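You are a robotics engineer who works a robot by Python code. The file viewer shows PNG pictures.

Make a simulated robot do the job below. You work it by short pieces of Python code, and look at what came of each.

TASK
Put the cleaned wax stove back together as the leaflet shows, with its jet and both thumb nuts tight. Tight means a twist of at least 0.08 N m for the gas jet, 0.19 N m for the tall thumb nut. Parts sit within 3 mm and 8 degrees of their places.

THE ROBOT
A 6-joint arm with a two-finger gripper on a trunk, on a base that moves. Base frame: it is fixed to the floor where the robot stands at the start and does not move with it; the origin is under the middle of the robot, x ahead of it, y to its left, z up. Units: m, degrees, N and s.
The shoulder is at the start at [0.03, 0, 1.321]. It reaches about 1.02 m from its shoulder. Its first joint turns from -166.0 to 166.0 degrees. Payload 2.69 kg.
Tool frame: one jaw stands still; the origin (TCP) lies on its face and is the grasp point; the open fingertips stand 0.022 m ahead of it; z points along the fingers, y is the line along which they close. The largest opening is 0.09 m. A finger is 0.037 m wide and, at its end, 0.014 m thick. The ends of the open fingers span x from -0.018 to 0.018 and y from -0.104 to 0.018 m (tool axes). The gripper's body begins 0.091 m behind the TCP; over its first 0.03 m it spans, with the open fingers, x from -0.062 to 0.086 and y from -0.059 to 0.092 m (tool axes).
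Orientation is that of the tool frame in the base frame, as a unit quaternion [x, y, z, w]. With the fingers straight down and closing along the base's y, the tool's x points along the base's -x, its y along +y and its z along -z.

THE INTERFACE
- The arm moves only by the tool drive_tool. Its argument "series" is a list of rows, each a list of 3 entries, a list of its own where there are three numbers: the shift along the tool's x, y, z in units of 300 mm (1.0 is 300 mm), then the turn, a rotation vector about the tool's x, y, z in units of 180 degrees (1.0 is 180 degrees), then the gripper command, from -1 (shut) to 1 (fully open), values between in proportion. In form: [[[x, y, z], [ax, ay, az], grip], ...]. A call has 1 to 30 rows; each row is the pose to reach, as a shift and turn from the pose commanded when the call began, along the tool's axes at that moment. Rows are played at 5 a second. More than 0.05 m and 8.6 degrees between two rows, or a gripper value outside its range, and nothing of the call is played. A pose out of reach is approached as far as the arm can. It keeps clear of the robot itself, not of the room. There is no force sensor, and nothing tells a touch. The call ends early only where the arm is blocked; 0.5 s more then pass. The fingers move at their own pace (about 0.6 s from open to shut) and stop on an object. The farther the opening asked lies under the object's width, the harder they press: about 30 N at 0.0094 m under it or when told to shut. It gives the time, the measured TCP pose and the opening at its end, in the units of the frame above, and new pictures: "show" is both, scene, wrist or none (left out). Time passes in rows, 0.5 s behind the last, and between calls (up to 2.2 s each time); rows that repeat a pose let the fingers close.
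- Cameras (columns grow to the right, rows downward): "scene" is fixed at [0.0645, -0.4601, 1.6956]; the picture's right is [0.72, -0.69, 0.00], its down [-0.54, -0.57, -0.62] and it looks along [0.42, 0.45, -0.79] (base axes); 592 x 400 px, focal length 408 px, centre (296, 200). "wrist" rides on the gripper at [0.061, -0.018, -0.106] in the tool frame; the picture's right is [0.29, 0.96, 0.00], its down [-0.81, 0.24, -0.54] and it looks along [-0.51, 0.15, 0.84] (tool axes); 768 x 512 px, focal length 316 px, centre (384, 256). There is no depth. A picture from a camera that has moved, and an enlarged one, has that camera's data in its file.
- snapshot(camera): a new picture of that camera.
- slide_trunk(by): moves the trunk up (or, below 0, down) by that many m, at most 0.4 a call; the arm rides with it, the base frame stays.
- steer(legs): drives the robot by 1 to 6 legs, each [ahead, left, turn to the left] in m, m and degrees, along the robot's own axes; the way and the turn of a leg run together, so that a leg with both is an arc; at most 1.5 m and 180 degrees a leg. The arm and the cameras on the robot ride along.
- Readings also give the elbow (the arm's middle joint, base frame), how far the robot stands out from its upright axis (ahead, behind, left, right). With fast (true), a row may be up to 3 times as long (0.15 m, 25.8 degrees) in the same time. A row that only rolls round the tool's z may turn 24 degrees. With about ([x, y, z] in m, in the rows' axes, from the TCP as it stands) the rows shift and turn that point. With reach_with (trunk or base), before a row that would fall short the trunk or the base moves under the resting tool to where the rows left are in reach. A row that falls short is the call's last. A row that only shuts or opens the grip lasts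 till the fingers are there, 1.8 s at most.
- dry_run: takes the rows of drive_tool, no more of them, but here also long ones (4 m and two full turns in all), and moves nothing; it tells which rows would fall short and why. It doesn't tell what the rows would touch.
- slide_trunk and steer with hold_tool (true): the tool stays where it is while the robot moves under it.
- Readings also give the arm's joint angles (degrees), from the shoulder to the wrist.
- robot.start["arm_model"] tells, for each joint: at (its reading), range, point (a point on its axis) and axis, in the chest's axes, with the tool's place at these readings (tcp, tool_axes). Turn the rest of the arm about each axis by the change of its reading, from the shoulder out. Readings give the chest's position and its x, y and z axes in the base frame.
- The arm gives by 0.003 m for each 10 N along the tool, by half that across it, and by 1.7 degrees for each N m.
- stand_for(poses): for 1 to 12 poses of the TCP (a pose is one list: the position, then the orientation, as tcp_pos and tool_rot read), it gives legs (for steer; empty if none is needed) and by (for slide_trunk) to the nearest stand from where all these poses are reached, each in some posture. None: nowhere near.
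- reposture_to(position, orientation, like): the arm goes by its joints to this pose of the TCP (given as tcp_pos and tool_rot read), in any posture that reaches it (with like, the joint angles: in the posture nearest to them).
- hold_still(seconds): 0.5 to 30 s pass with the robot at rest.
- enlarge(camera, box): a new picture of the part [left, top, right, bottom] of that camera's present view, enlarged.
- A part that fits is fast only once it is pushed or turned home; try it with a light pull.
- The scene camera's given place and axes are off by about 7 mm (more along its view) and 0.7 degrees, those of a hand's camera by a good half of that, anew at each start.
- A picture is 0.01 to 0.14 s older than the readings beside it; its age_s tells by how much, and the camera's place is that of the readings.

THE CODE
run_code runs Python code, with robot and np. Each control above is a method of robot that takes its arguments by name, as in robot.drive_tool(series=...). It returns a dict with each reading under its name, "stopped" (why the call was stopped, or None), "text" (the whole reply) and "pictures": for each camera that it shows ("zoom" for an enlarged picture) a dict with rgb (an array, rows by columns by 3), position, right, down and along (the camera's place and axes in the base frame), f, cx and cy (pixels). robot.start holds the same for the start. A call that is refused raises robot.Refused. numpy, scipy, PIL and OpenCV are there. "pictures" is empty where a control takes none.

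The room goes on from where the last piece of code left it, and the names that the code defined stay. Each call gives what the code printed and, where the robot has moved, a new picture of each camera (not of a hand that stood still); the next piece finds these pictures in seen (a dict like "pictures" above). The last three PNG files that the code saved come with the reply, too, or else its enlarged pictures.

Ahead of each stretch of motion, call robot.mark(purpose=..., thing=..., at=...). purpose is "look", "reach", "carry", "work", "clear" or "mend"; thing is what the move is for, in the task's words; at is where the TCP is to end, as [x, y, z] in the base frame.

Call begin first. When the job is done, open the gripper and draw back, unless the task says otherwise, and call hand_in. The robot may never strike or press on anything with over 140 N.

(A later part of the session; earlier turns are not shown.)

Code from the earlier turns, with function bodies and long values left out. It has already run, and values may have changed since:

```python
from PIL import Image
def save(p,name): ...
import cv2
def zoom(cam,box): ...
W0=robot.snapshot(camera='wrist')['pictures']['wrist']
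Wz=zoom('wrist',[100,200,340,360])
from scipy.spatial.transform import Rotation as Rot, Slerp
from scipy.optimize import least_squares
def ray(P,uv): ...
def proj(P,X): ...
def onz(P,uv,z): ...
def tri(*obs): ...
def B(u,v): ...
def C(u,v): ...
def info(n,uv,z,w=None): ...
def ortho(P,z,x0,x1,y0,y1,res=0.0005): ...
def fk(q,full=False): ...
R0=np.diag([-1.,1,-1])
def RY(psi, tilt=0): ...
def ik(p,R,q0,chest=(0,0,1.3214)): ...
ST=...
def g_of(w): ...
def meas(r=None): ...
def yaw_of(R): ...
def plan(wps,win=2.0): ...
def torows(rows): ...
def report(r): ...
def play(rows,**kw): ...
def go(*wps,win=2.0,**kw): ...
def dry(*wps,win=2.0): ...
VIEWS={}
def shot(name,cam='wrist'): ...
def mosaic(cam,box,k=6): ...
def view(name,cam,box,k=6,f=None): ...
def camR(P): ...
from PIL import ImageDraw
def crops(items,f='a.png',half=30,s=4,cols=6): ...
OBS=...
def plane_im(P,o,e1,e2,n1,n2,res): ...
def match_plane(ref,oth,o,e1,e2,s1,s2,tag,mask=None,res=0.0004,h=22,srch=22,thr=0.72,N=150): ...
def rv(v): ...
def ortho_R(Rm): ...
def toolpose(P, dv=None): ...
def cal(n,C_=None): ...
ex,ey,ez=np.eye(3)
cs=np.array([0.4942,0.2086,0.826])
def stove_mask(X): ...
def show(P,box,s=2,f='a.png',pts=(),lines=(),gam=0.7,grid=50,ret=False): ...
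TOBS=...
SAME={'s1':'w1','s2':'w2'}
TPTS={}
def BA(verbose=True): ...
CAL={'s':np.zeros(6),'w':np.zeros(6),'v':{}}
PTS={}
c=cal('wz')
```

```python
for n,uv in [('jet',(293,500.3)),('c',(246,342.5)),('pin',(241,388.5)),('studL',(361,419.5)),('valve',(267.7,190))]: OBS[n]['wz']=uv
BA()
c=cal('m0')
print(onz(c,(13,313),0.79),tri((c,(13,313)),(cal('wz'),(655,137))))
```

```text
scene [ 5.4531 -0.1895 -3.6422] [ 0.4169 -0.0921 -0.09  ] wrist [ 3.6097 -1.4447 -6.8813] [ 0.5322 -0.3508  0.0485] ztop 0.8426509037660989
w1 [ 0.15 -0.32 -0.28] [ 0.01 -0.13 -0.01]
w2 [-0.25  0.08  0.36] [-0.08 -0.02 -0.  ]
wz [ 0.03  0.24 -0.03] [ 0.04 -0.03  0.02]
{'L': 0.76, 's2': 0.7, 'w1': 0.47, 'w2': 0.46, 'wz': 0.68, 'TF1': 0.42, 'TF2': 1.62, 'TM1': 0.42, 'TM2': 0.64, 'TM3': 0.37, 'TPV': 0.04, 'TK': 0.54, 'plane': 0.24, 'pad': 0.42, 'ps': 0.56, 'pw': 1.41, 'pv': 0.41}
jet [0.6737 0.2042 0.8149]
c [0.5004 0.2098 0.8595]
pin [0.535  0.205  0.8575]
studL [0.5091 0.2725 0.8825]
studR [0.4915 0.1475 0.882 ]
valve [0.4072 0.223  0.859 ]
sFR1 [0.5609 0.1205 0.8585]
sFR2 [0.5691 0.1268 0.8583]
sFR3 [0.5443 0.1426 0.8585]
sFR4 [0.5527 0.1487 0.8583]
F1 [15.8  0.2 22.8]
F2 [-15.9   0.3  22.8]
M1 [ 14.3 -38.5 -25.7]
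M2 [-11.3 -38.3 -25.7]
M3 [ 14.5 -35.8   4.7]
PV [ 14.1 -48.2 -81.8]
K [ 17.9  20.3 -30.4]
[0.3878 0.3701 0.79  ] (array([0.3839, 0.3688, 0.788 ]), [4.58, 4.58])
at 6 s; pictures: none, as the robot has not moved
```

```python
from scipy import ndimage as ndi
def basis(a):
    a=np.array(a,float);a/=np.linalg.norm(a); e1=np.cross(a,[0,1,0] if abs(a[1])<0.9 else [1,0,0]); e1/=np.linalg.norm(e1); return e1,np.cross(a,e1),a
def circ(c,r,a=(0,0,1),th=None):
    e1,e2,a=basis(a); th=np.linspace(0,2*np.pi,120,endpoint=False) if th is None else th
    return np.array(c)+r*(np.cos(th)[:,None]*e1+np.sin(th)[:,None]*e2)
def arc_for(Q,c,a,side,span=80,n=40):
    # side: 'near' (facing the camera), 'far', 'all'
    e1,e2,a=basis(a); d=Q['position']-np.array(c); t0=np.arctan2(d@e2,d@e1)
    if side=='all': return np.linspace(0,2*np.pi,2*n,endpoint=False)
    if side=='far': t0+=np.pi
    if isinstance(side,tuple): return t0+np.radians(np.linspace(side[0],side[1],n))
    return t0+np.radians(np.linspace(-span,span,n))
def edge_search(Q,uv,nrm,rng):
    img=Q['rgb']; ts=np.arange(-rng-2,rng+2.01,0.5); tan=np.stack([-nrm[:,1],nrm[:,0]],1)
    prof=0
    for k in (-1.5,0,1.5):
        xy=uv[:,None,:]+ts[None,:,None]*nrm[:,None,:]+k*tan[:,None,:]
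        prof=prof+cv2.remap(np.asarray(img).astype(np.uint8),xy[...,0].astype(np.float32),xy[...,1].astype(np.float32),cv2.INTER_CUBIC).astype(float)/3
    prof=np.sqrt(prof+4)
    g=np.linalg.norm(ndi.gaussian_filter1d(prof,2,axis=1,order=1),axis=2)
    g=g*np.exp(-0.5*(ts/(rng*0.9))**2); g[:,:4]=0; g[:,-4:]=0
    i=np.clip(g.argmax(1),1,len(ts)-2); k=np.arange(len(uv)); den=g[k,i-1]-2*g[k,i]+g[k,i+1]
    dt=np.where(den<-1e-9,(g[k,i-1]-g[k,i+1])/(2*den-1e-12),0)
    return uv+nrm*(ts[i]+0.5*np.clip(dt,-1,1))[:,None],g[k,i]
def fitc(model,x0,uses,rngs=(1.5,0.8,0.5),prior=None,f='a.png',pad=25,size=520,quiet=False):
    """model(x)->dict name:(c,r,axis); uses: list of (view, name, side). ranges in mm."""
    x=np.array(x0,float); cams={u[0]:(cal(u[0]) if u[0] in VIEWS else TC[u[0]]) for u in uses}
    def curve(m,Q,th):
        if m[0] is None: # silhouette lines of a cylinder (None,c0,c1,r) or straight edge (None,p0,p1,0)
            _,c0,c1,r=m; c0=np.array(c0);c1=np.array(c1); a=(c1-c0)/np.linalg.norm(c1-c0); d=Q['position']-c0; d=d-a*(d@a); D=np.linalg.norm(d); d/=D; s=np.cross(a,d)
            t=np.abs(th)-1; off=r*(r/D*d[None]+np.sign(th)[:,None]*np.sqrt(1-(r/D)**2)*s[None])
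            return proj(Q,c0+t[:,None]*(c1-c0)+off)
        return proj(Q,circ(m[0],m[1],m[2],th))
    for rg in rngs:
        data=[]; m=model(x)
        for v,n,side in uses:
            Q=cams[v]; mm=m[n]
            if mm[0] is None:
                t=1+np.linspace(0.02,0.98,20); th={'L':-t,'R':t}.get(side,np.r_[t,-t]); c=np.array(mm[1])
            else: th=arc_for(Q,mm[0],mm[2],side); c=np.array(mm[0])
            uv=curve(mm,Q,th); tg=curve(mm,Q,th+1e-3)-uv; tg/=np.linalg.norm(tg,axis=1)[:,None]; nr=np.stack([tg[:,1],-tg[:,0]],1)
            sc=Q['f']/((c-Q['position'])@Q['along'])/1000
            e,g=edge_search(Q,uv,nr,max(rg*sc,1.5)); w=np.clip(g/np.percentile(g,60),0,1)
            data.append((Q,n,th,e,nr,w,sc))
        def res(x):
            m=model(x); r=[((curve(m[n],Q,th)-e)*nr).sum(1)*w/sc/0.1 for Q,n,th,e,nr,w,sc in data]
            if prior: r.append(np.atleast_1d(prior(x)))
            return np.concatenate(r)
        s=least_squares(res,x,loss='cauchy',f_scale=max(1.,rg*2),x_scale=0.001); x=s.x
    if not quiet: print('fit',x,'med res mm %.3f'%(np.median(np.abs(s.fun))*0.1))
    if f:
        m=model(x); ims=[]
        for v in cams:
            ls=[curve(m[n],Q,th) for Q,n,th,e,nr,w,sc in data if Q is cams[v]]; A=np.vstack(ls); c=(A.min(0)+A.max(0))/2; h=(A.max(0)-A.min(0)).max()/2*1.25+pad/2
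            ims.append(show(cams[v],[c[0]-h,c[1]-h,c[0]+h,c[1]+h],size/(2*h),lines=ls,grid=0,ret=True))
        out=Image.new('RGB',(size*len(ims),size)); [out.paste(im,(i*size,0)) for i,im in enumerate(ims)]; out.save(f)
    return x
TC={}
UP=(0,0,1)
def jetm(x): return {'sh':((x[0],x[1],x[3]),x[4],UP),'bot':((x[0],x[1],x[2]),x[4],UP),'side':(None,(x[0],x[1],x[2]),(x[0],x[1],x[3]),x[4])}
xj=fitc(jetm,[0.6737,0.2042,0.794,0.808,0.0083],[('w2','sh','all'),('w2','bot','near'),('s2','sh','near'),('s2','bot','near'),('s2','side','')],rngs=(2,1,.6,.4))
xb=fitc(jetm,[0.5004,0.2098,0.8427,0.850,0.0095],[('w2','sh','far'),('w2','bot','near'),('w2','side',''),('s2','sh','far'),('s2','bot','near'),('s2','side','')],f='b.png')
```

```text
fit [0.6739 0.2042 0.7975 0.8096 0.0084] med res mm 0.053
fit [0.5004 0.21   0.8428 0.8497 0.0089] med res mm 0.055
at 6 s; pictures: a.png, b.png
```

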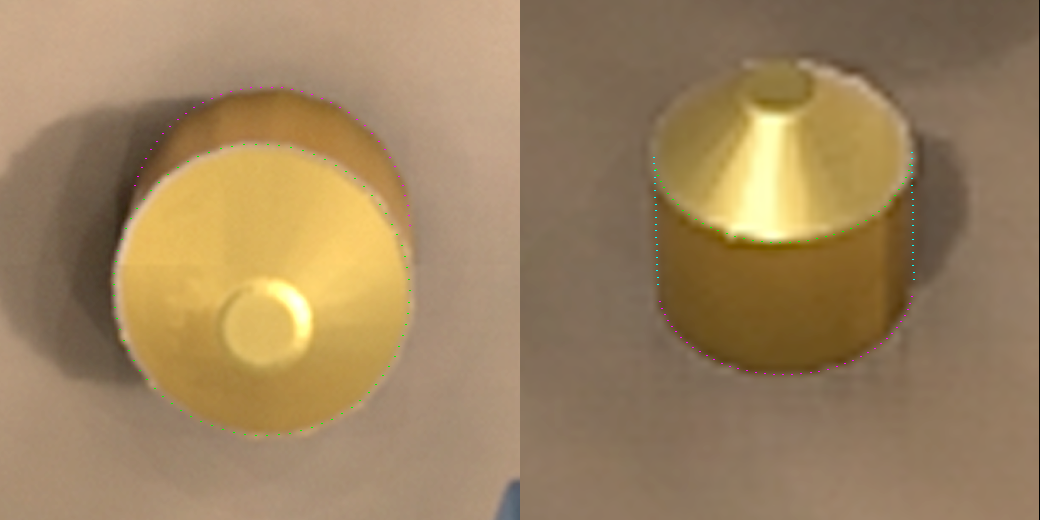

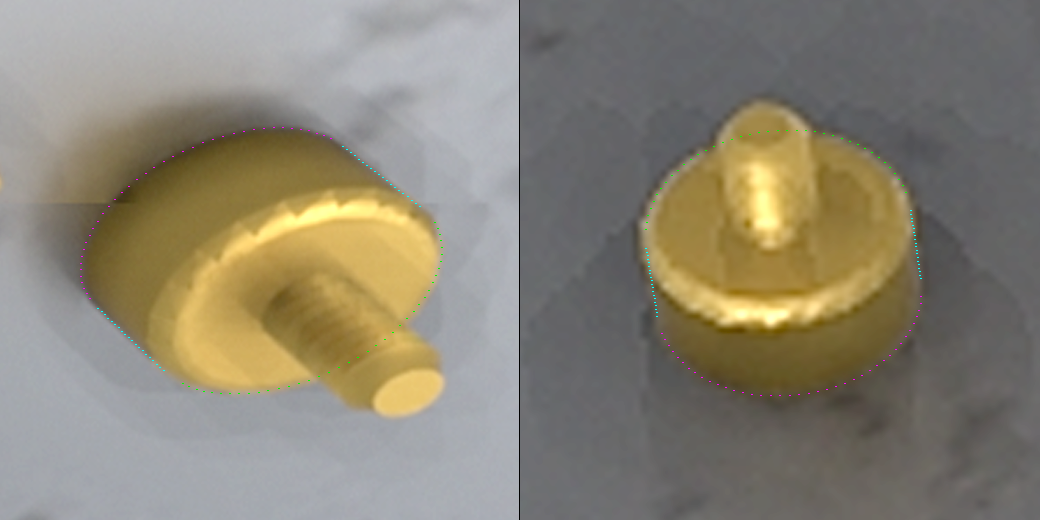

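```python
def tcam(v):
    Q=dict(cal(v)); p,R=cal(SAME.get(v,v))['tool']
    Q['position']=R.T@(Q['position']-p)
    for k in ['right','down','along']: Q[k]=R.T@Q[k]
    return Q
for v in ['w2','s1','s2']: TC['t'+v]=tcam(v); print(v,TC['t'+v]['position'])
X,e=tri((TC['tw2'],(872,531)),(TC['ts1'],(479,571)),(TC['ts2'],(627,366))); print(X*1000,e, 75*((X-TC['tw2']['position'])@TC['tw2']['along'])/TC['tw2']['f']*1000)
import matplotlib; matplotlib.use('Agg'); import matplotlib.pyplot as plt
plt.figure(figsize=(10,10))
for v,uv,c in [('tw2',(958,560),'r'),('tw2',(932,695),'r'),('ts2',(578,361),'g'),('ts2',(610,382),'g'),('ts1',(457.5,565),'b'),('tw2',(900,745),'m'),('ts2',(566,431),'c'),('ts2',(505,413),'c'),('ts2',(540,437),'c'),('ts1',(393,545),'y')]:
    o,d=ray(TC[v],uv); t=np.linalg.norm(o)+np.array([-.06,.08]); Pq=(o+t[:,None]*d)*1000; plt.plot(Pq[:,1],Pq[:,2],c)
for n,q in TPTS.items(): plt.plot(q[1]*1000,q[2]*1000,'ko'); plt.text(q[1]*1000,q[2]*1000,n)
plt.plot(X[1]*1000,X[2]*1000,'r+'); plt.axis('equal'); plt.xlim(-70,30); plt.ylim(35,-40); plt.grid(); plt.savefig('a.png',dpi=90)
Zw=view('tmp','wrist',[230,140,358,300],6); show(Zw,[0,0,768,960],1,'b.png',gam=0.5)
Zs=view('tmp2','scene',[270,115,310,150],6); show(Zs,[0,0,240,210],4,'c.png',gam=0.5)
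```

```text
w2 [ 0.0646 -0.0194 -0.1129]
s1 [ 0.7706 -0.2294 -0.7215]
s2 [ 0.672   0.5952 -0.8139]
[ 14.2671 -43.5904   9.5963] [0.79, 0.65, 0.18] 9.934536809225255
Traceback (most recent call last):
  File "code20", line 8, in <module>
    import matplotlib; matplotlib.use('Agg'); import matplotlib.pyplot as plt
    ^^^^^^^^^^^^^^^^^
ModuleNotFoundError: No module named 'matplotlib'
at 6 s; pictures: none, as the robot has not moved
```

```python
im=Image.new('RGB',(1000,800),'white'); d_=ImageDraw.Draw(im)
T=lambda y,z:((y+70)*10,(z+40)*10)
for y in range(-70,31,10): d_.line([T(y,-40),T(y,40)],fill=(220,220,220)); d_.text(T(y,-40),str(y),fill=0)
for z in range(-40,41,10): d_.line([T(-70,z),T(30,z)],fill=(220,220,220)); d_.text(T(-70,z),str(z),fill=0)
for v,uv,c in [('tw2',(958,560),'red'),('tw2',(932,695),'red'),('ts2',(578,361),'green'),('ts2',(610,382),'green'),('ts1',(457.5,565),'blue'),('tw2',(900,745),'magenta'),('ts2',(566,431),'cyan'),('ts2',(505,413),'cyan'),('ts2',(540,437),'cyan'),('ts1',(393,545),'orange'),('tw2',(1131,830),'orange')]:
    o,d=ray(TC[v],uv); t=np.linalg.norm(o)+np.array([-.06,.08]); Pq=(o+t[:,None]*d)*1000; d_.line([T(*Pq[0,1:]),T(*Pq[1,1:])],fill=c)
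for n,q in TPTS.items(): d_.text(T(*q[1:]*1000),'+'+n,fill=0)
d_.ellipse([T(X[1]*1000-9.5,X[2]*1000-9.5),T(X[1]*1000+9.5,X[2]*1000+9.5)],outline=0)
im.save('a.png')
Zw=view('tmp','wrist',[230,140,358,300],6); show(Zw,[0,0,768,960],1,'b.png',gam=0.5)
Zs=view('tmp2','scene',[270,115,310,150],6); show(Zs,[0,0,240,210],4,'c.png',gam=0.5)
```

```text
at 6 s; pictures: a.png, b.png, c.png
```

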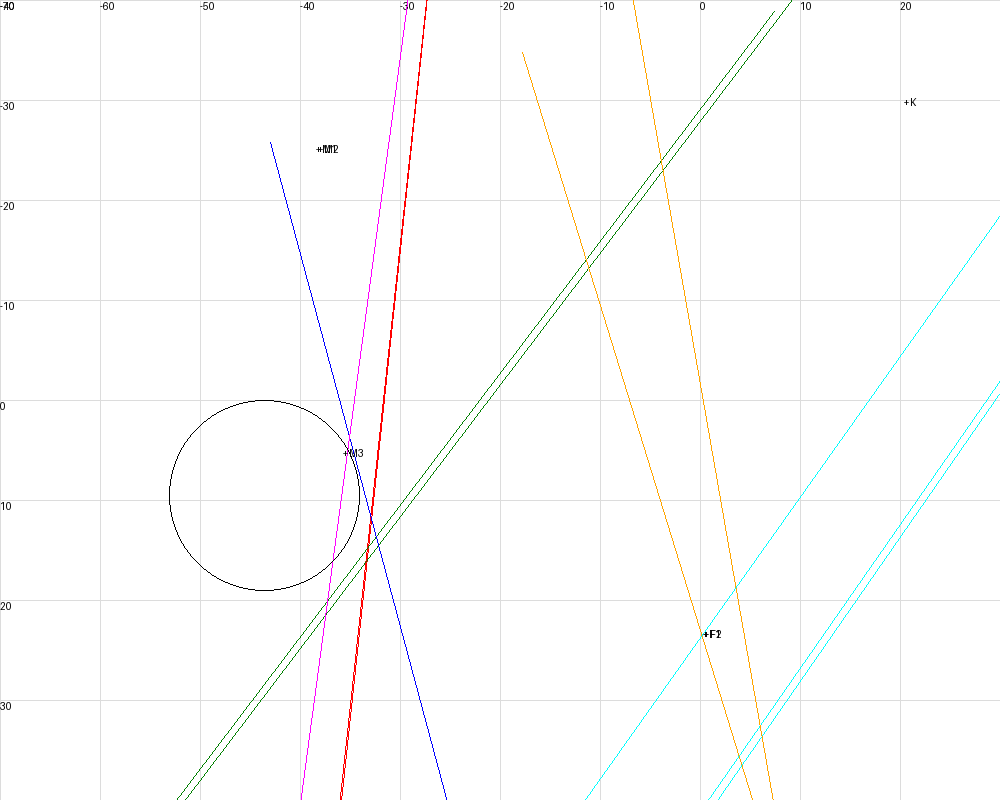

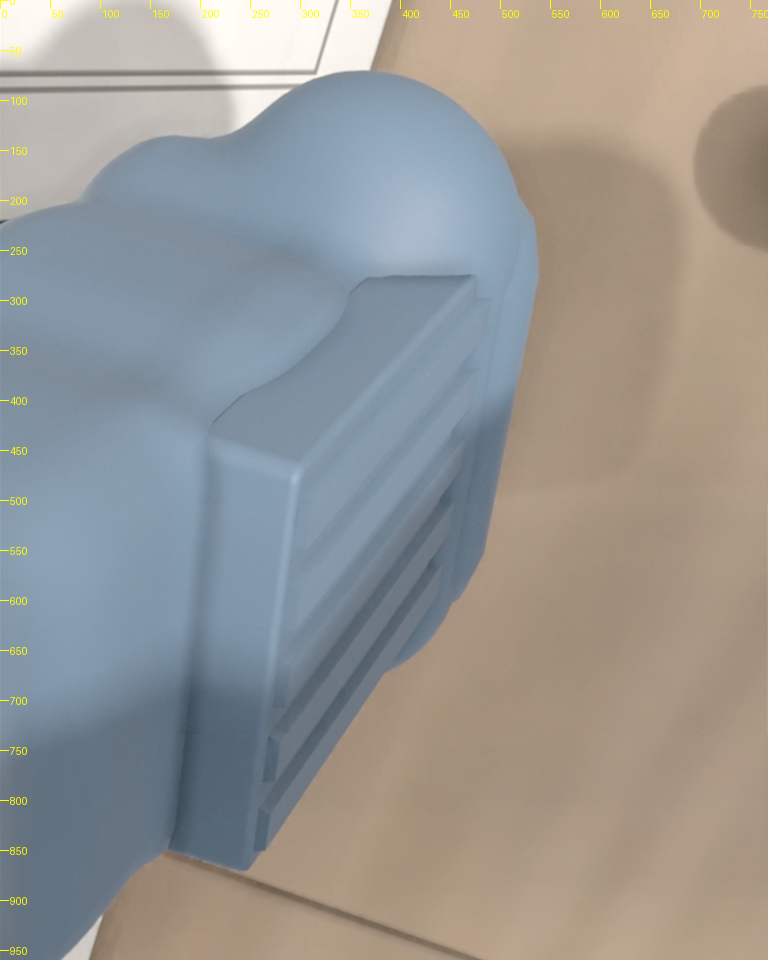

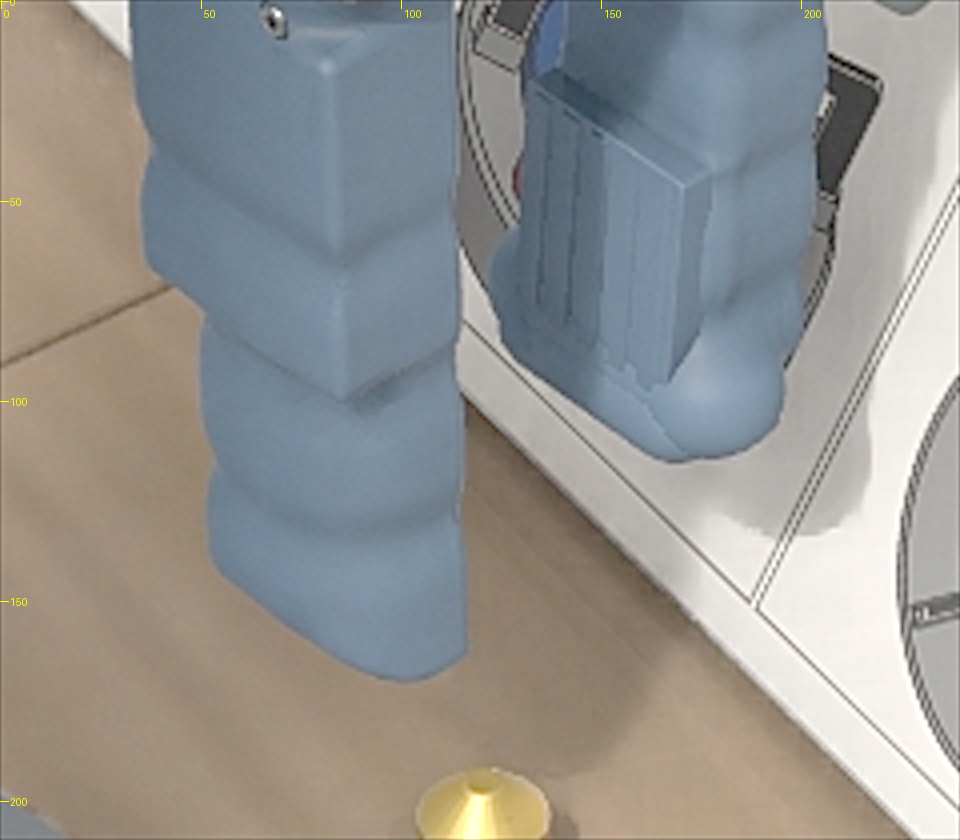

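```python
ZT=0.7975
OFF={'p':np.zeros(3),'R':np.eye(3)}
def setoff(v):
    p,R=cal(v)['tool']; pc,Rc=VIEWS[v]['cmd']; OFF['p']=p-pc; OFF['R']=R@Rc.T
    print('OFF',(OFF['p']*1000).round(2),np.degrees(Rot.from_matrix(OFF['R']).as_rotvec()).round(2))
def A(p=None,R=None,**k):
    d=dict(k)
    if p is not None: d['p']=np.array(p,float)-OFF['p']
    if R is not None: d['R']=OFF['R'].T@R
    return d
def here(): return ST['p']+OFF['p'],OFF['R']@ST['R']
def grip(w,n=1): 
    return play([(ST['p'],ST['R'],w)]*n)
setoff('w1'); setoff('w2')
R=RY(90); p=np.array([xj[0],xj[1],0])+R[:,1]*(0.0085+0.0008); p[2]=ZT+0.0231
print(p)
robot.mark(purpose='reach',thing='gas jet',at=list(p))
rows=plan([A(p+[0,0,0.02],R,w=0.028,v=0.025),A(p,R,v=0.008)])
rows+= [(rows[-1][0],rows[-1][1],0.028),(rows[-1][0],rows[-1][1],0.010)]
play(rows)
view('w3','wrist',[256,100,512,300],6,'b.png'); view('s3','scene',[250,110,330,180],6); show('s3',[0,0,480,420],2,'a.png')
```

```text
OFF [-1.44 -1.68 -0.2 ] [0.03 0.15 0.18]
OFF [-0.82  0.06  1.09] [-0.14  0.03  0.13]
[0.6646 0.2042 0.8206]
t 8.4 tcp [0.6636 0.2023 0.8213] yaw 90.0 open 0.0091 | meas-cmd mm [-1.8 -1.8  1.8] deg [-0.3   0.19  0.13] q [-17.7, 81.7, 0.0, 61.9, 0.1, 36.3, -72.5]
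at 8 s; pictures: scene, wrist, b.png, a.png
```

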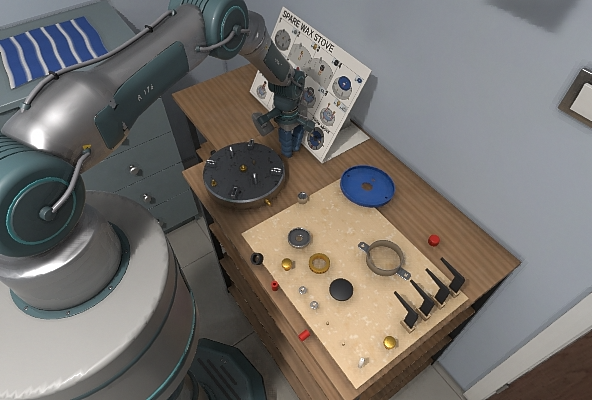

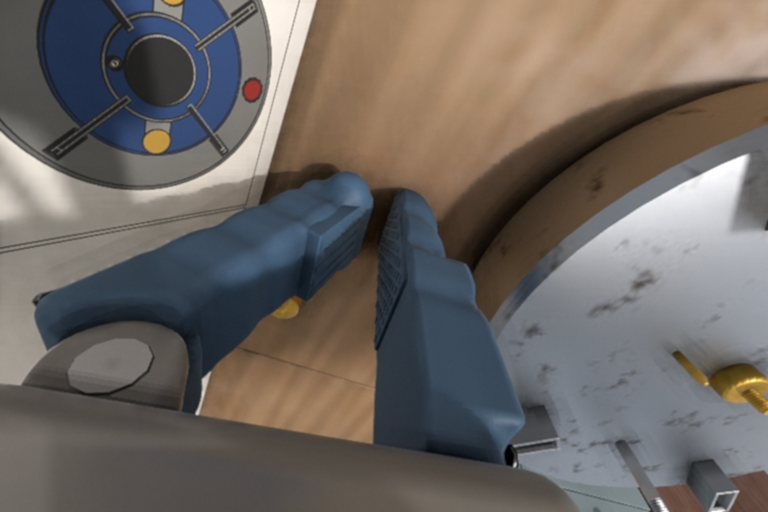

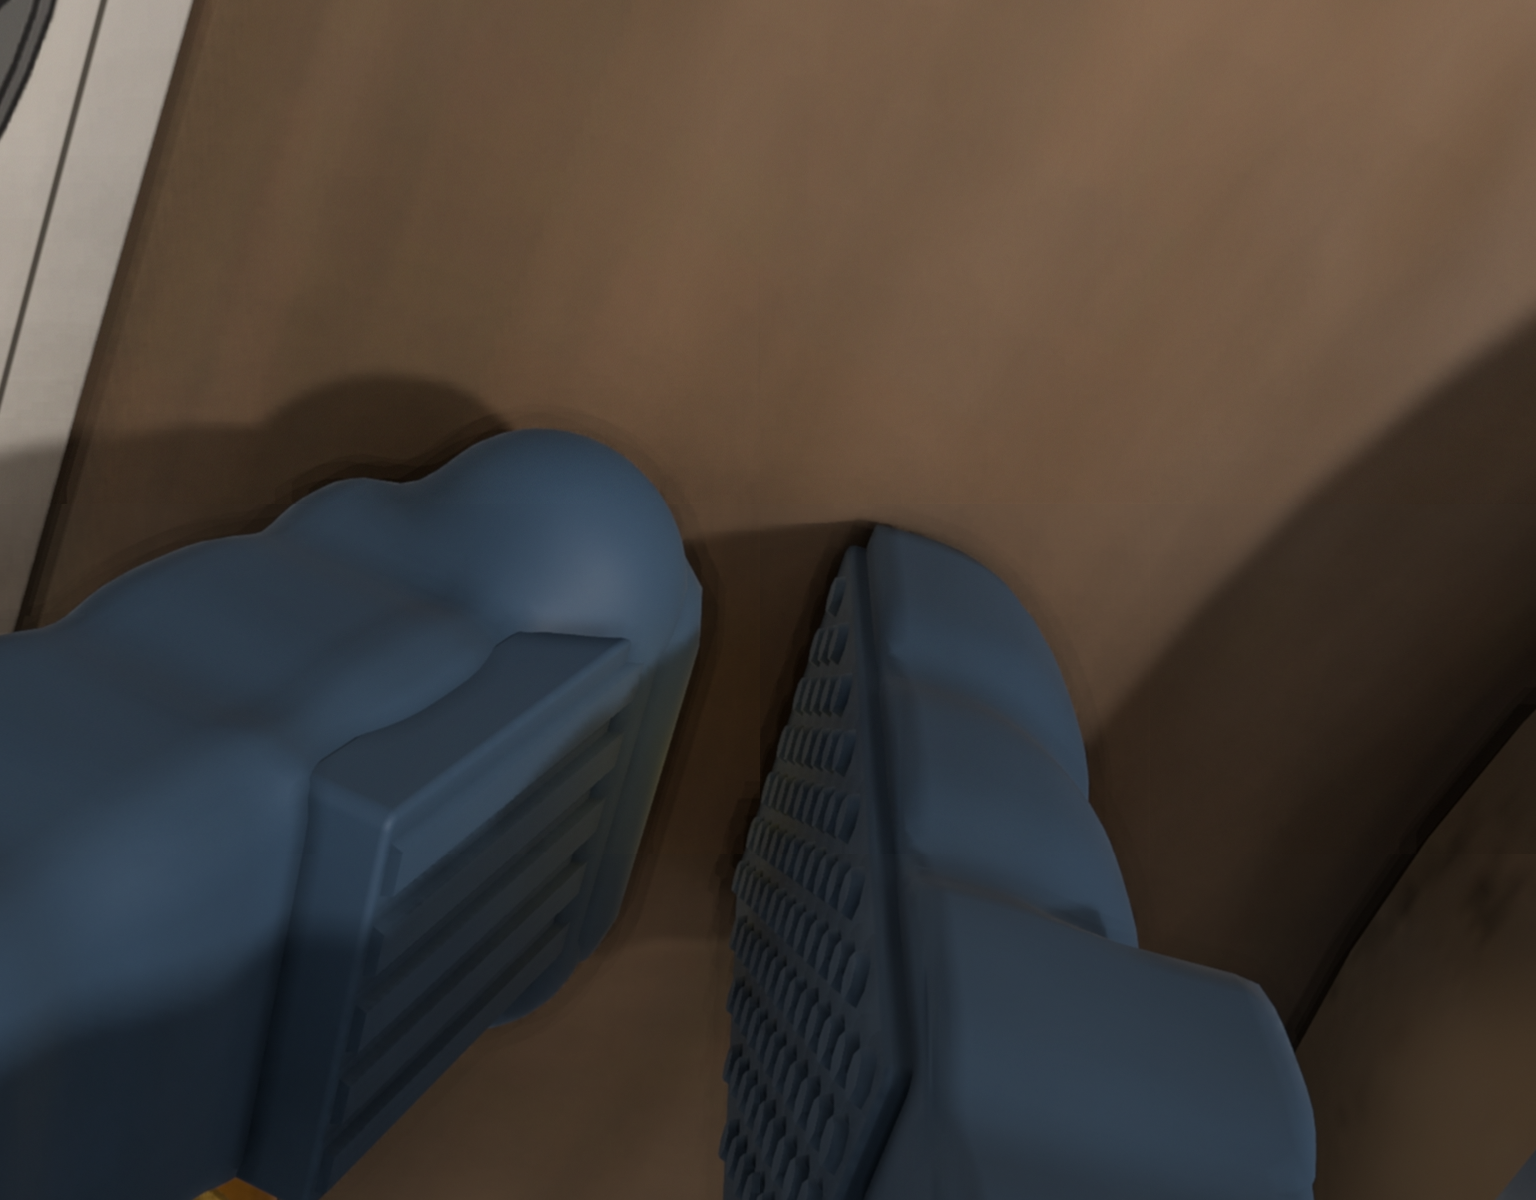

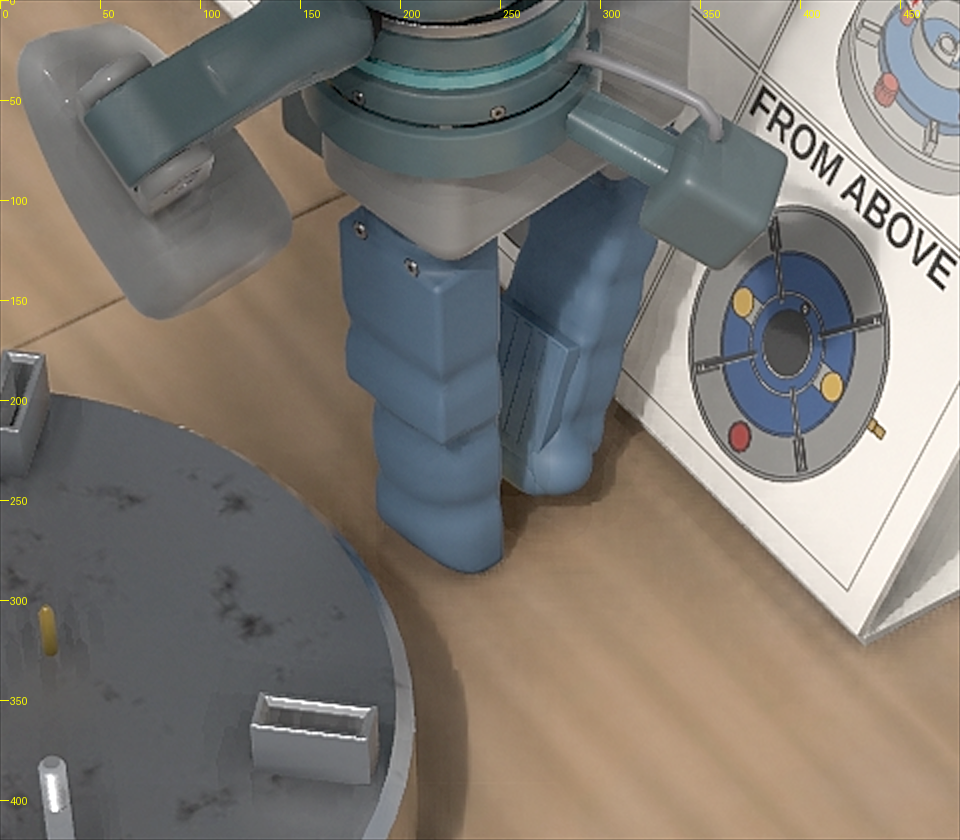

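```python
view('w3','wrist',[0,0,768,512],3)
Zw=view('w3j','wrist',[230,270,358,350],6); show(Zw,[150,60,550,400],2.5,'b.png',gam=0.6)
c=cal('w3'); print(onz(c,(287*3,311*3),ZT+0.012),onz(c,(287*3,311*3),ZT+0.0085))
view('s3','scene',[240,80,340,180],6); show('s3',[0,0,600,600],1.5,'a.png',pts=[proj(cal('s3'),onz(c,(287*3,311*3),ZT+0.012))])
```

```text
[0.7005 0.2628 0.8095] [0.701  0.2663 0.806 ]
at 8 s; pictures: b.png, a.png
```

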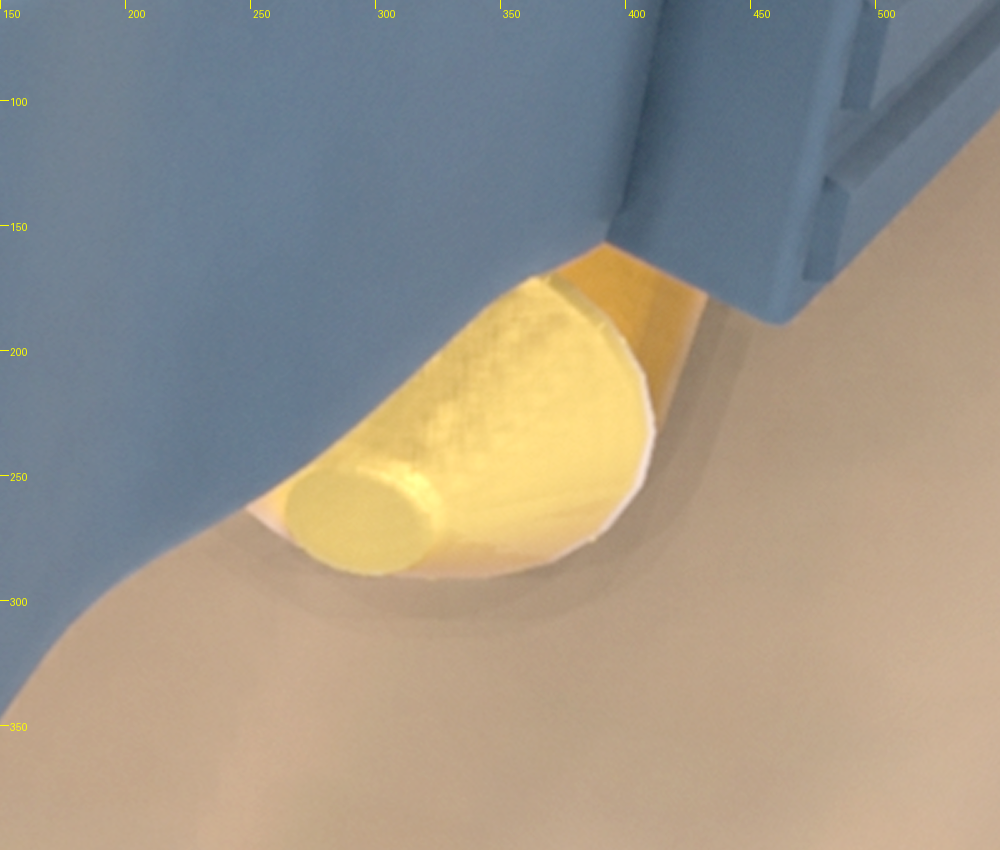

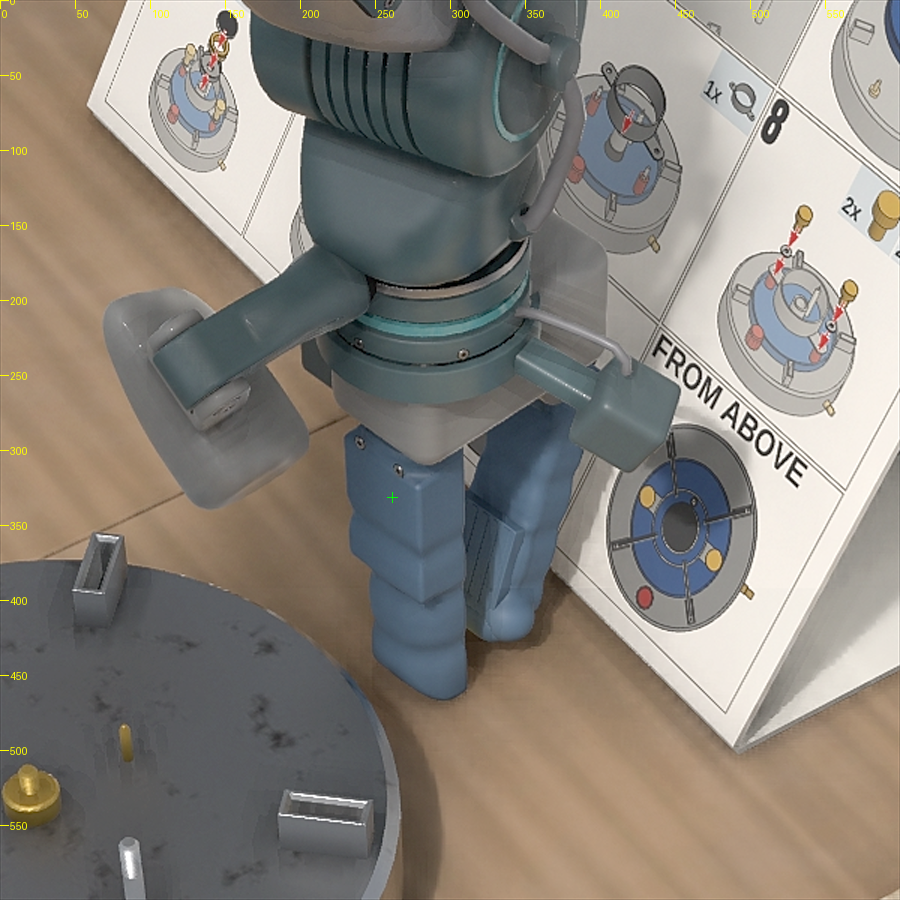

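```python
cs=np.array([0.5004,0.2099,0.8427])
c=cal('w3')
match_plane('s2','w3',cs-[.14,.14,0],ex,ey,.28,.28,'top',stove_mask,thr=0.65)
lp=np.array([PTS[n] for n in PTS if n.startswith('leaf_')]); lc=lp.mean(0); ln=np.linalg.svd(lp-lc)[2][2]; print(ln,((lp-lc)@ln*1000).round(1))
b0=onz(cal('L'),(492,979),ZT+0.001); b1=onz(cal('L'),(58,551),ZT+0.001); lu=(b1-b0)/np.linalg.norm(b1-b0); lv=np.cross(ln,lu); lv*=np.sign(lv[2])/np.linalg.norm(lv); print(b0,b1,lv,(b0-lc)@ln)
LO=b0-((b0-lc)@ln)*ln-0.02*lu-0.02*lv
match_plane('L','w3',LO,lu,lv,.46,.33,'leaf',thr=0.7,N=500)
match_plane('L','w2',LO,lu,lv,.46,.33,'leaf',thr=0.7,N=500)
SAME['s3']='w3'
TOBS['K']['s3']=None; del TOBS['K']['s3']
BA(); setoff('w3'); print(cal('w3')['tool'])
view('s3b','scene',[270,120,310,165],6); SAME['s3b']='w3'; show('s3b',[0,0,240,270],4,'a.png',gam=0.5,grid=20)
```

```text
top w3 23 shift [ 0.5787 -0.1438  0.    ]
[ 0.8438 -0.1253 -0.5219] [ 0.   0.5 -0.3  0.6  0.1 -0.5  0.3 -1.2 -0.6  0.5  0.6]
[0.7091 0.1017 0.7985] [0.7734 0.5198 0.7985] [ 0.5158 -0.0794  0.853 ] 0.0059544446290484745
leaf w3 16 shift [-0.2175 -0.3747 -0.2549]
leaf w2 29 shift [-0.0329 -0.2112  0.0416]
scene [ 4.902  -0.3036 -3.6743] [ 0.4179 -0.109  -0.1071] wrist [ 3.7048 -1.4908 -6.9494] [ 0.539  -0.3558  0.0374] ztop 0.8425871111595488
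w1 [ 0.13 -0.34 -0.38] [ 0.02 -0.13 -0.03]
w2 [-0.27  0.07  0.19] [-0.12  0.01 -0.02]
w3 [0.06 0.01 0.3 ] [ 0.02 -0.05  0.05]
wz [ 0.01  0.26 -0.07] [ 0.05 -0.03  0.01]
{'L': 0.6, 's2': 0.64, 'w1': 0.47, 'w2': 0.43, 'w3': 0.19, 'wz': 0.68, 'TF1': 0.44, 'TF2': 1.6, 'TM1': 0.4, 'TM2': 0.65, 'TM3': 0.37, 'TPV': 0.05, 'TK': 0.54, 'plane': 0.22, 'pad': 0.41, 'ps': 0.55, 'pw': 1.43, 'pv': 0.43}
jet [0.6737 0.2041 0.8149]
c [0.5004 0.2097 0.8594]
pin [0.535  0.2049 0.8575]
studL [0.5091 0.2724 0.8824]
studR [0.4915 0.1474 0.8819]
valve [0.4071 0.2229 0.8589]
sFR1 [0.5609 0.1204 0.8584]
sFR2 [0.5691 0.1267 0.8582]
sFR3 [0.5442 0.1425 0.8585]
sFR4 [0.5526 0.1486 0.8582]
F1 [15.8  0.2 22.8]
F2 [-15.9   0.3  22.9]
M1 [ 14.5 -38.5 -25.9]
M2 [-11.2 -38.4 -25.8]
M3 [ 14.6 -35.8   4.5]
PV [ 14.2 -48.2 -81.9]
K [ 18.   20.2 -30.4]
OFF [-1.69 -1.51  2.02] [-0.21  0.13  0.21]
(array([0.6638, 0.2026, 0.8215]), array([[ 0.0015, -1.    , -0.0017],
       [-1.    , -0.0015, -0.0013],
       [ 0.0013,  0.0017, -1.    ]]))
at 8 s; pictures: a.png
```

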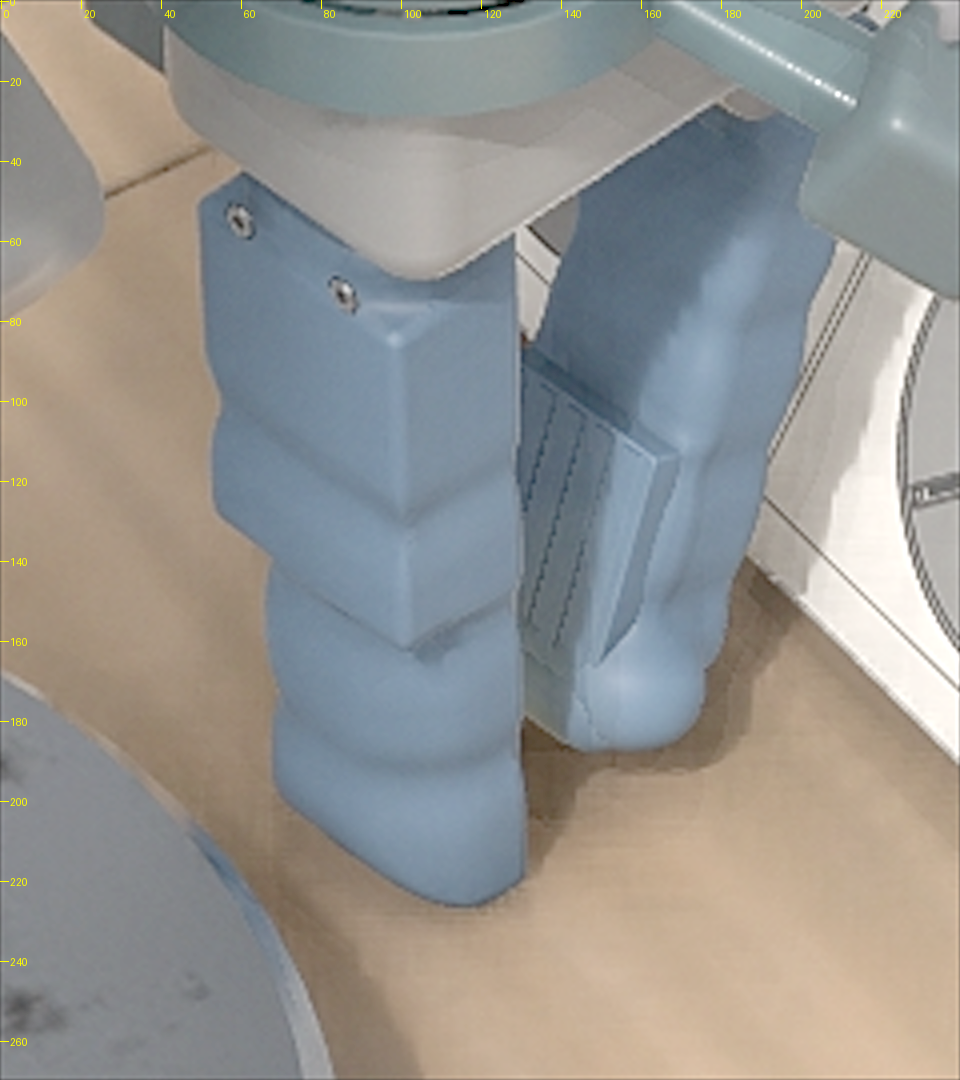

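```python
for v in ['w2','s1','s2','w3','s3b']: TC['t'+v]=tcam(v)
for nm,a,b in [('sphere',(1040,582),(159,171)),('M1',(768+388/2,300+820/2),(164,115)),('M3',(768+628/2,300+640/2),(149,166))]:
    X,e=tri((TC['tw3'],a),(TC['ts3b'],b)); print(nm,X*1000,e,np.linalg.norm((X-TPTS['PV'])[1:])*1000,np.degrees(np.arctan2(*(X-TPTS['PV'])[1:])))
for nm,X in [('sph32',np.array([14.3,-43.6,9.6])/1000),('M1',TPTS['M1']),('M3',TPTS['M3'])]: print(nm,np.linalg.norm((X-TPTS['PV'])[1:])*1000,np.degrees(np.arctan2(*(X-TPTS['PV'])[1:])))
im=Image.new('RGB',(1000,800),'white'); d_=ImageDraw.Draw(im)
T=lambda y,z:((y+60)*20,(z+10)*20)
for y in range(-70,31,5): d_.line([T(y,-40),T(y,40)],fill=(220,220,220)); d_.text(T(y,-10),str(y),fill=0)
for z in range(-40,41,5): d_.line([T(-70,z),T(30,z)],fill=(220,220,220)); d_.text(T(-60,z),str(z),fill=0)
pv=TPTS['PV']*1000
for v,uv,c,rot in [('tw2',(958,560),'red',0),('tw2',(932,695),'red',0),('ts2',(578,361),'green',0),('ts2',(610,382),'green',0),('ts1',(457.5,565),'blue',0),('tw3',(1116,625),'orange',14.5),('tw3',(1080,750),'orange',14.5),('ts3b',(132,178.5),'cyan',14.5),('ts3b',(142,185),'cyan',14.5)]:
    o,d=ray(TC[v],uv); t=np.linalg.norm(o)+np.array([-.06,.08]); Pq=(o+t[:,None]*d)*1000
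    Pq=(Pq-pv)@Rot.from_euler('x',rot,degrees=True).as_matrix().T+pv
    d_.line([T(*Pq[0,1:]),T(*Pq[1,1:])],fill=c)
d_.ellipse([T(-43.6-9.5,9.6-9.5),T(-43.6+9.5,9.6+9.5)],outline=0)
im.save('a.png')
```

```text
sphere [ 14.9851 -21.462    6.3997] [0.15, 0.15] 92.26851058469497 16.863349370803157
M1 [ 14.5333 -25.3311 -29.408 ] [0.28, 0.28] 57.26959527580461 23.56637074372453
M3 [ 14.5904 -15.0188  -1.1114] [0.04, 0.04] 87.34905869779632 22.345530420790716
sph32 91.61816323955699 2.895560827034654
M1 56.85669004497371 9.842753290459491
M3 87.30999337933007 8.17128911382252
at 8 s; pictures: a.png
```

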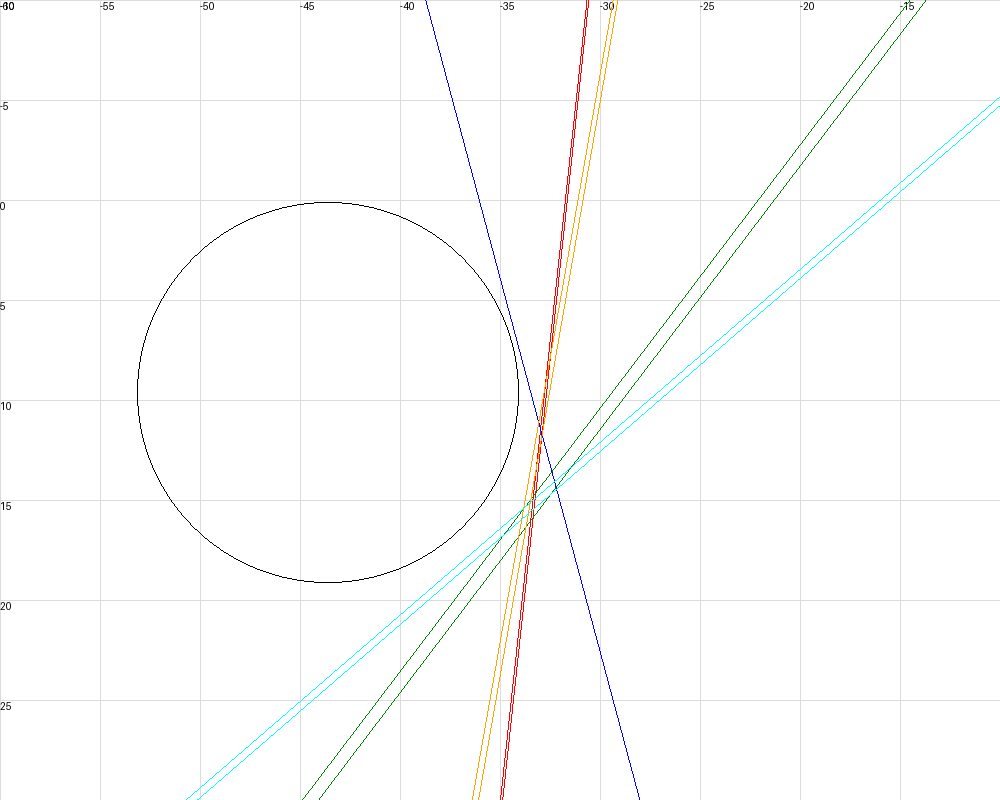

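```python
def plan(wps,win=2.0):
    P=[ST['p']];Rs=[ST['R']];W=[ST['w']];T=[0.]
    for w in wps:
        p=np.array(w.get('p',P[-1]),float);R=w.get('R',Rs[-1]);ww=w.get('w',W[-1])
        ang=np.degrees(Rot.from_matrix(Rs[-1].T@R).magnitude())
        dt=max(np.linalg.norm(p-P[-1])/w.get('v',0.044),ang/w.get('a',8.0),w.get('n',0.3))
        P.append(p);Rs.append(R);W.append(ww);T.append(T[-1]+dt)
    P=np.array(P);T=np.array(T);sl=Slerp(T,Rot.from_matrix(np.array(Rs)))
    n=int(np.ceil(T[-1]+win-1e-6)); tt=np.linspace(-win/2,T[-1]+win/2,n+1)[1:]
    rows=[]
    for t in tt:
        ts=np.clip(t+np.linspace(-win/2,win/2,21),0,T[-1])
        p=np.array([np.interp(ts,T,P[:,k]).mean() for k in range(3)])
        rows.append((p,sl(ts).mean().as_matrix(),W[int(np.clip(np.searchsorted(T,t),1,len(T)-1))]))
    rows[-1]=(P[-1],Rs[-1],W[-1])
    return rows
def RT(psi,gam=0,pitch=0):
    return Rot.from_euler('z',psi,degrees=True).as_matrix()@R0@Rot.from_euler('x',-gam,degrees=True).as_matrix()@Rot.from_euler('y',pitch,degrees=True).as_matrix()
TIP=0.023
def side_grasp(c,r,ztop,ztip,psi,gam,gap=0.001,dx=0):
    """TCP pose so that the fixed pad stands gap beside an upright cylinder; the fixed tip at height ztip"""
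    R=RT(psi,gam); yh=RT(psi)[:,1]; xh=RT(psi)[:,0]
    tip=np.array([c[0],c[1],ztip])+yh*(r+gap+max(0,(ztop-ztip)*np.tan(np.radians(gam))))-xh*dx
    return tip-R[:,2]*TIP,R
OFF['p']=np.array([-0.0012,-0.001,0.001]); OFF['R']=rv(np.radians([-0.12,0.1,0.17]))
p,R=side_grasp((0.700,0.262),0.0085,ZT+0.012,ZT+0.0003,15,10); print(p)
robot.mark(purpose='mend',thing='gas jet',at=list(p))
p0,R0_=here()
go(A(p0+[0,0,0.03],w=0.024,v=0.02),A(p+[-0.003,0,0.03],R))
view('w4','wrist',[0,0,768,512],3); view('s4','scene',[195,70,335,215],6,'a.png'); SAME['s4']='w4'
match_plane('s2','w4',cs-[.14,.14,0],ex,ey,.28,.28,'top',stove_mask,thr=0.65)
match_plane('L','w4',LO,lu,lv,.46,.33,'leaf',thr=0.7,N=500)
show('w4',[800,400,1400,1000],1.5,'b.png')
```

```text
[0.698  0.2693 0.8205]
t 11.5 tcp [0.6941 0.2705 0.8498] yaw 14.7 open 0.0239 | meas-cmd mm [-2.1  0.2  0.3] deg [ 0.06  0.11 -0.18] q [-18.7, 85.4, 0.0, 47.6, 13.9, 46.8, -5.4] 
leaf w4 44 shift [-0.6052  1.8184 -1.7336]
at 11 s; pictures: scene, wrist, a.png, b.png
```

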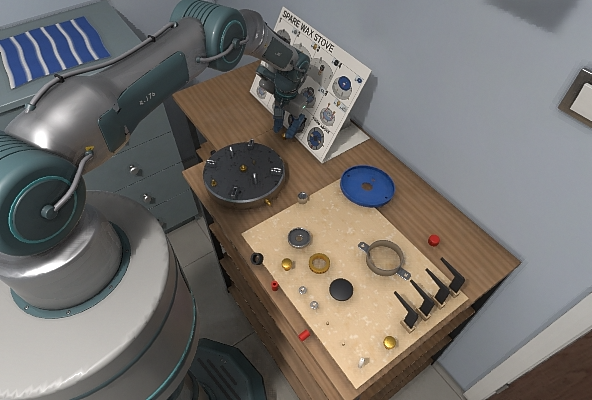

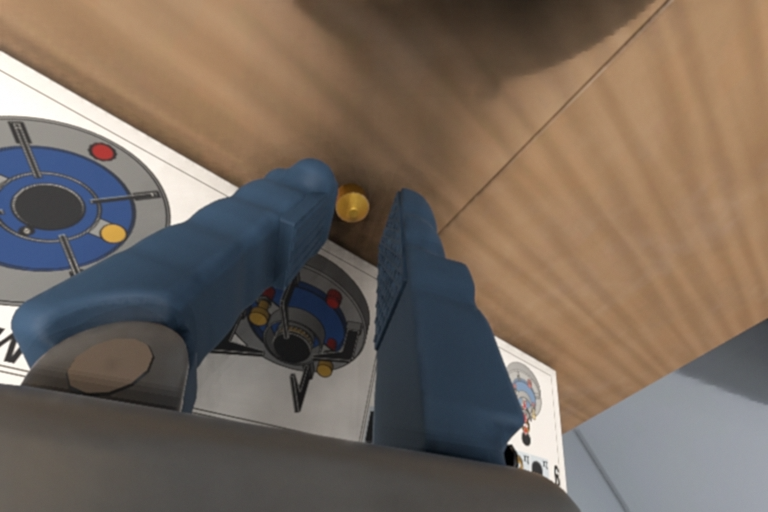

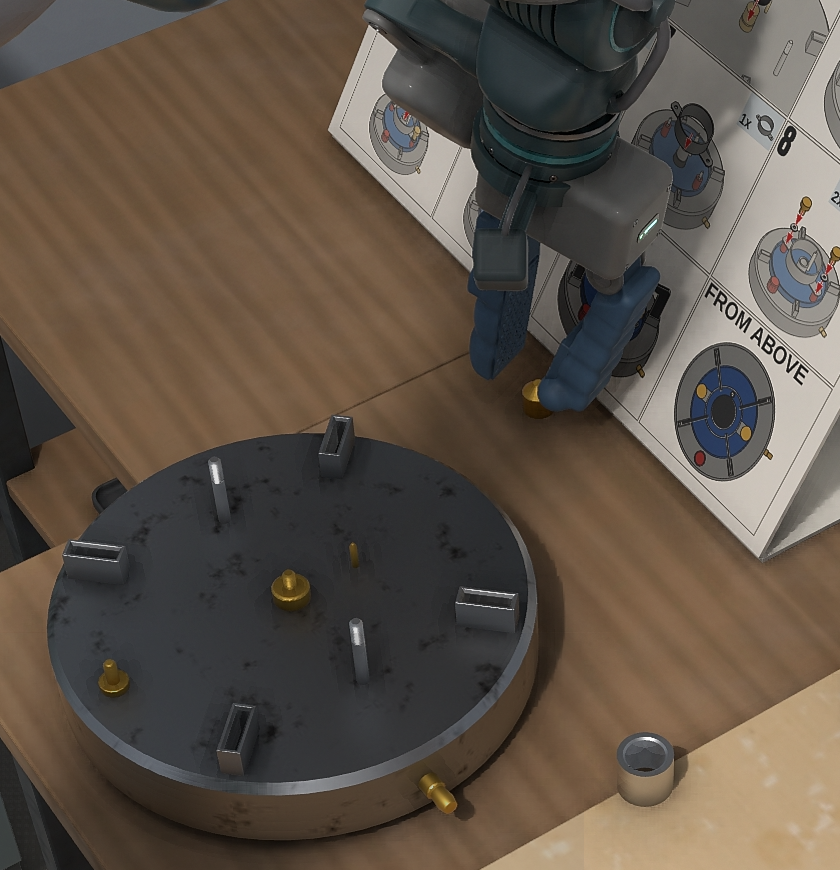

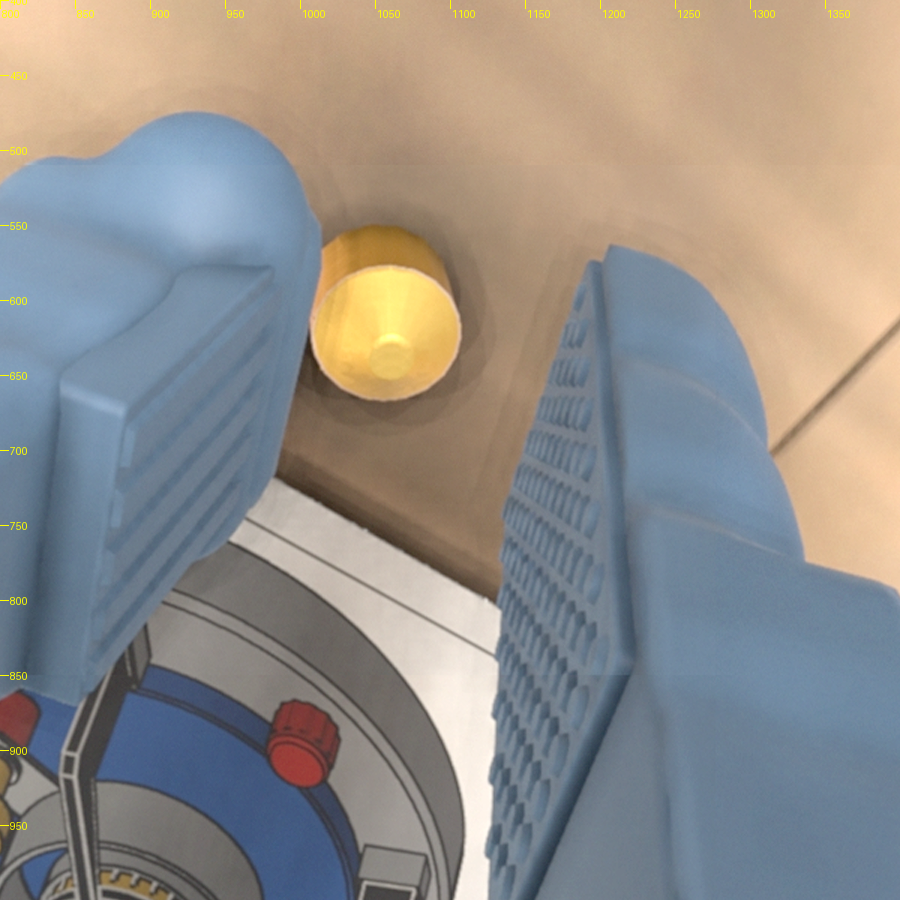

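```python
BA(False); print(CAL['s']*1000,CAL['w']*1000,CAL['v']['w4']*1000); setoff('w4')
c=cal('w4'); j0=onz(c,(1057,622),ZT+0.012)
xj=fitc(jetm,[j0[0],j0[1],ZT,ZT+0.012,0.0084],[('w4','sh','all'),('w4','bot',(-40,60)),('s4','bot',(-80,20))],rngs=(1.5,.8,.5),prior=lambda x:[(x[4]-0.0084)/2e-5],f='a.png')
t=tcam('s4')
show('s4',[450,200,690,440],4,'b.png',pts=[proj(t,TPTS[n]) for n in ['F1','F2','K','PV']],grid=20,gam=0.55)
```

```text
[ 7.6679  2.0973 -5.495   7.439  -1.4474 -0.4246] [ 2.3814 -1.231  -7.0336  9.4381 -6.0065  0.1694] [ 1.0277 -0.4825  0.203  -0.6212  0.788  -1.5879]
OFF [-1.54 -0.31  0.46] [ 0.04  0.14 -0.23]
fit [0.7028 0.2615 0.799  0.8104 0.0086] med res mm 0.019
at 11 s; pictures: a.png, b.png
```

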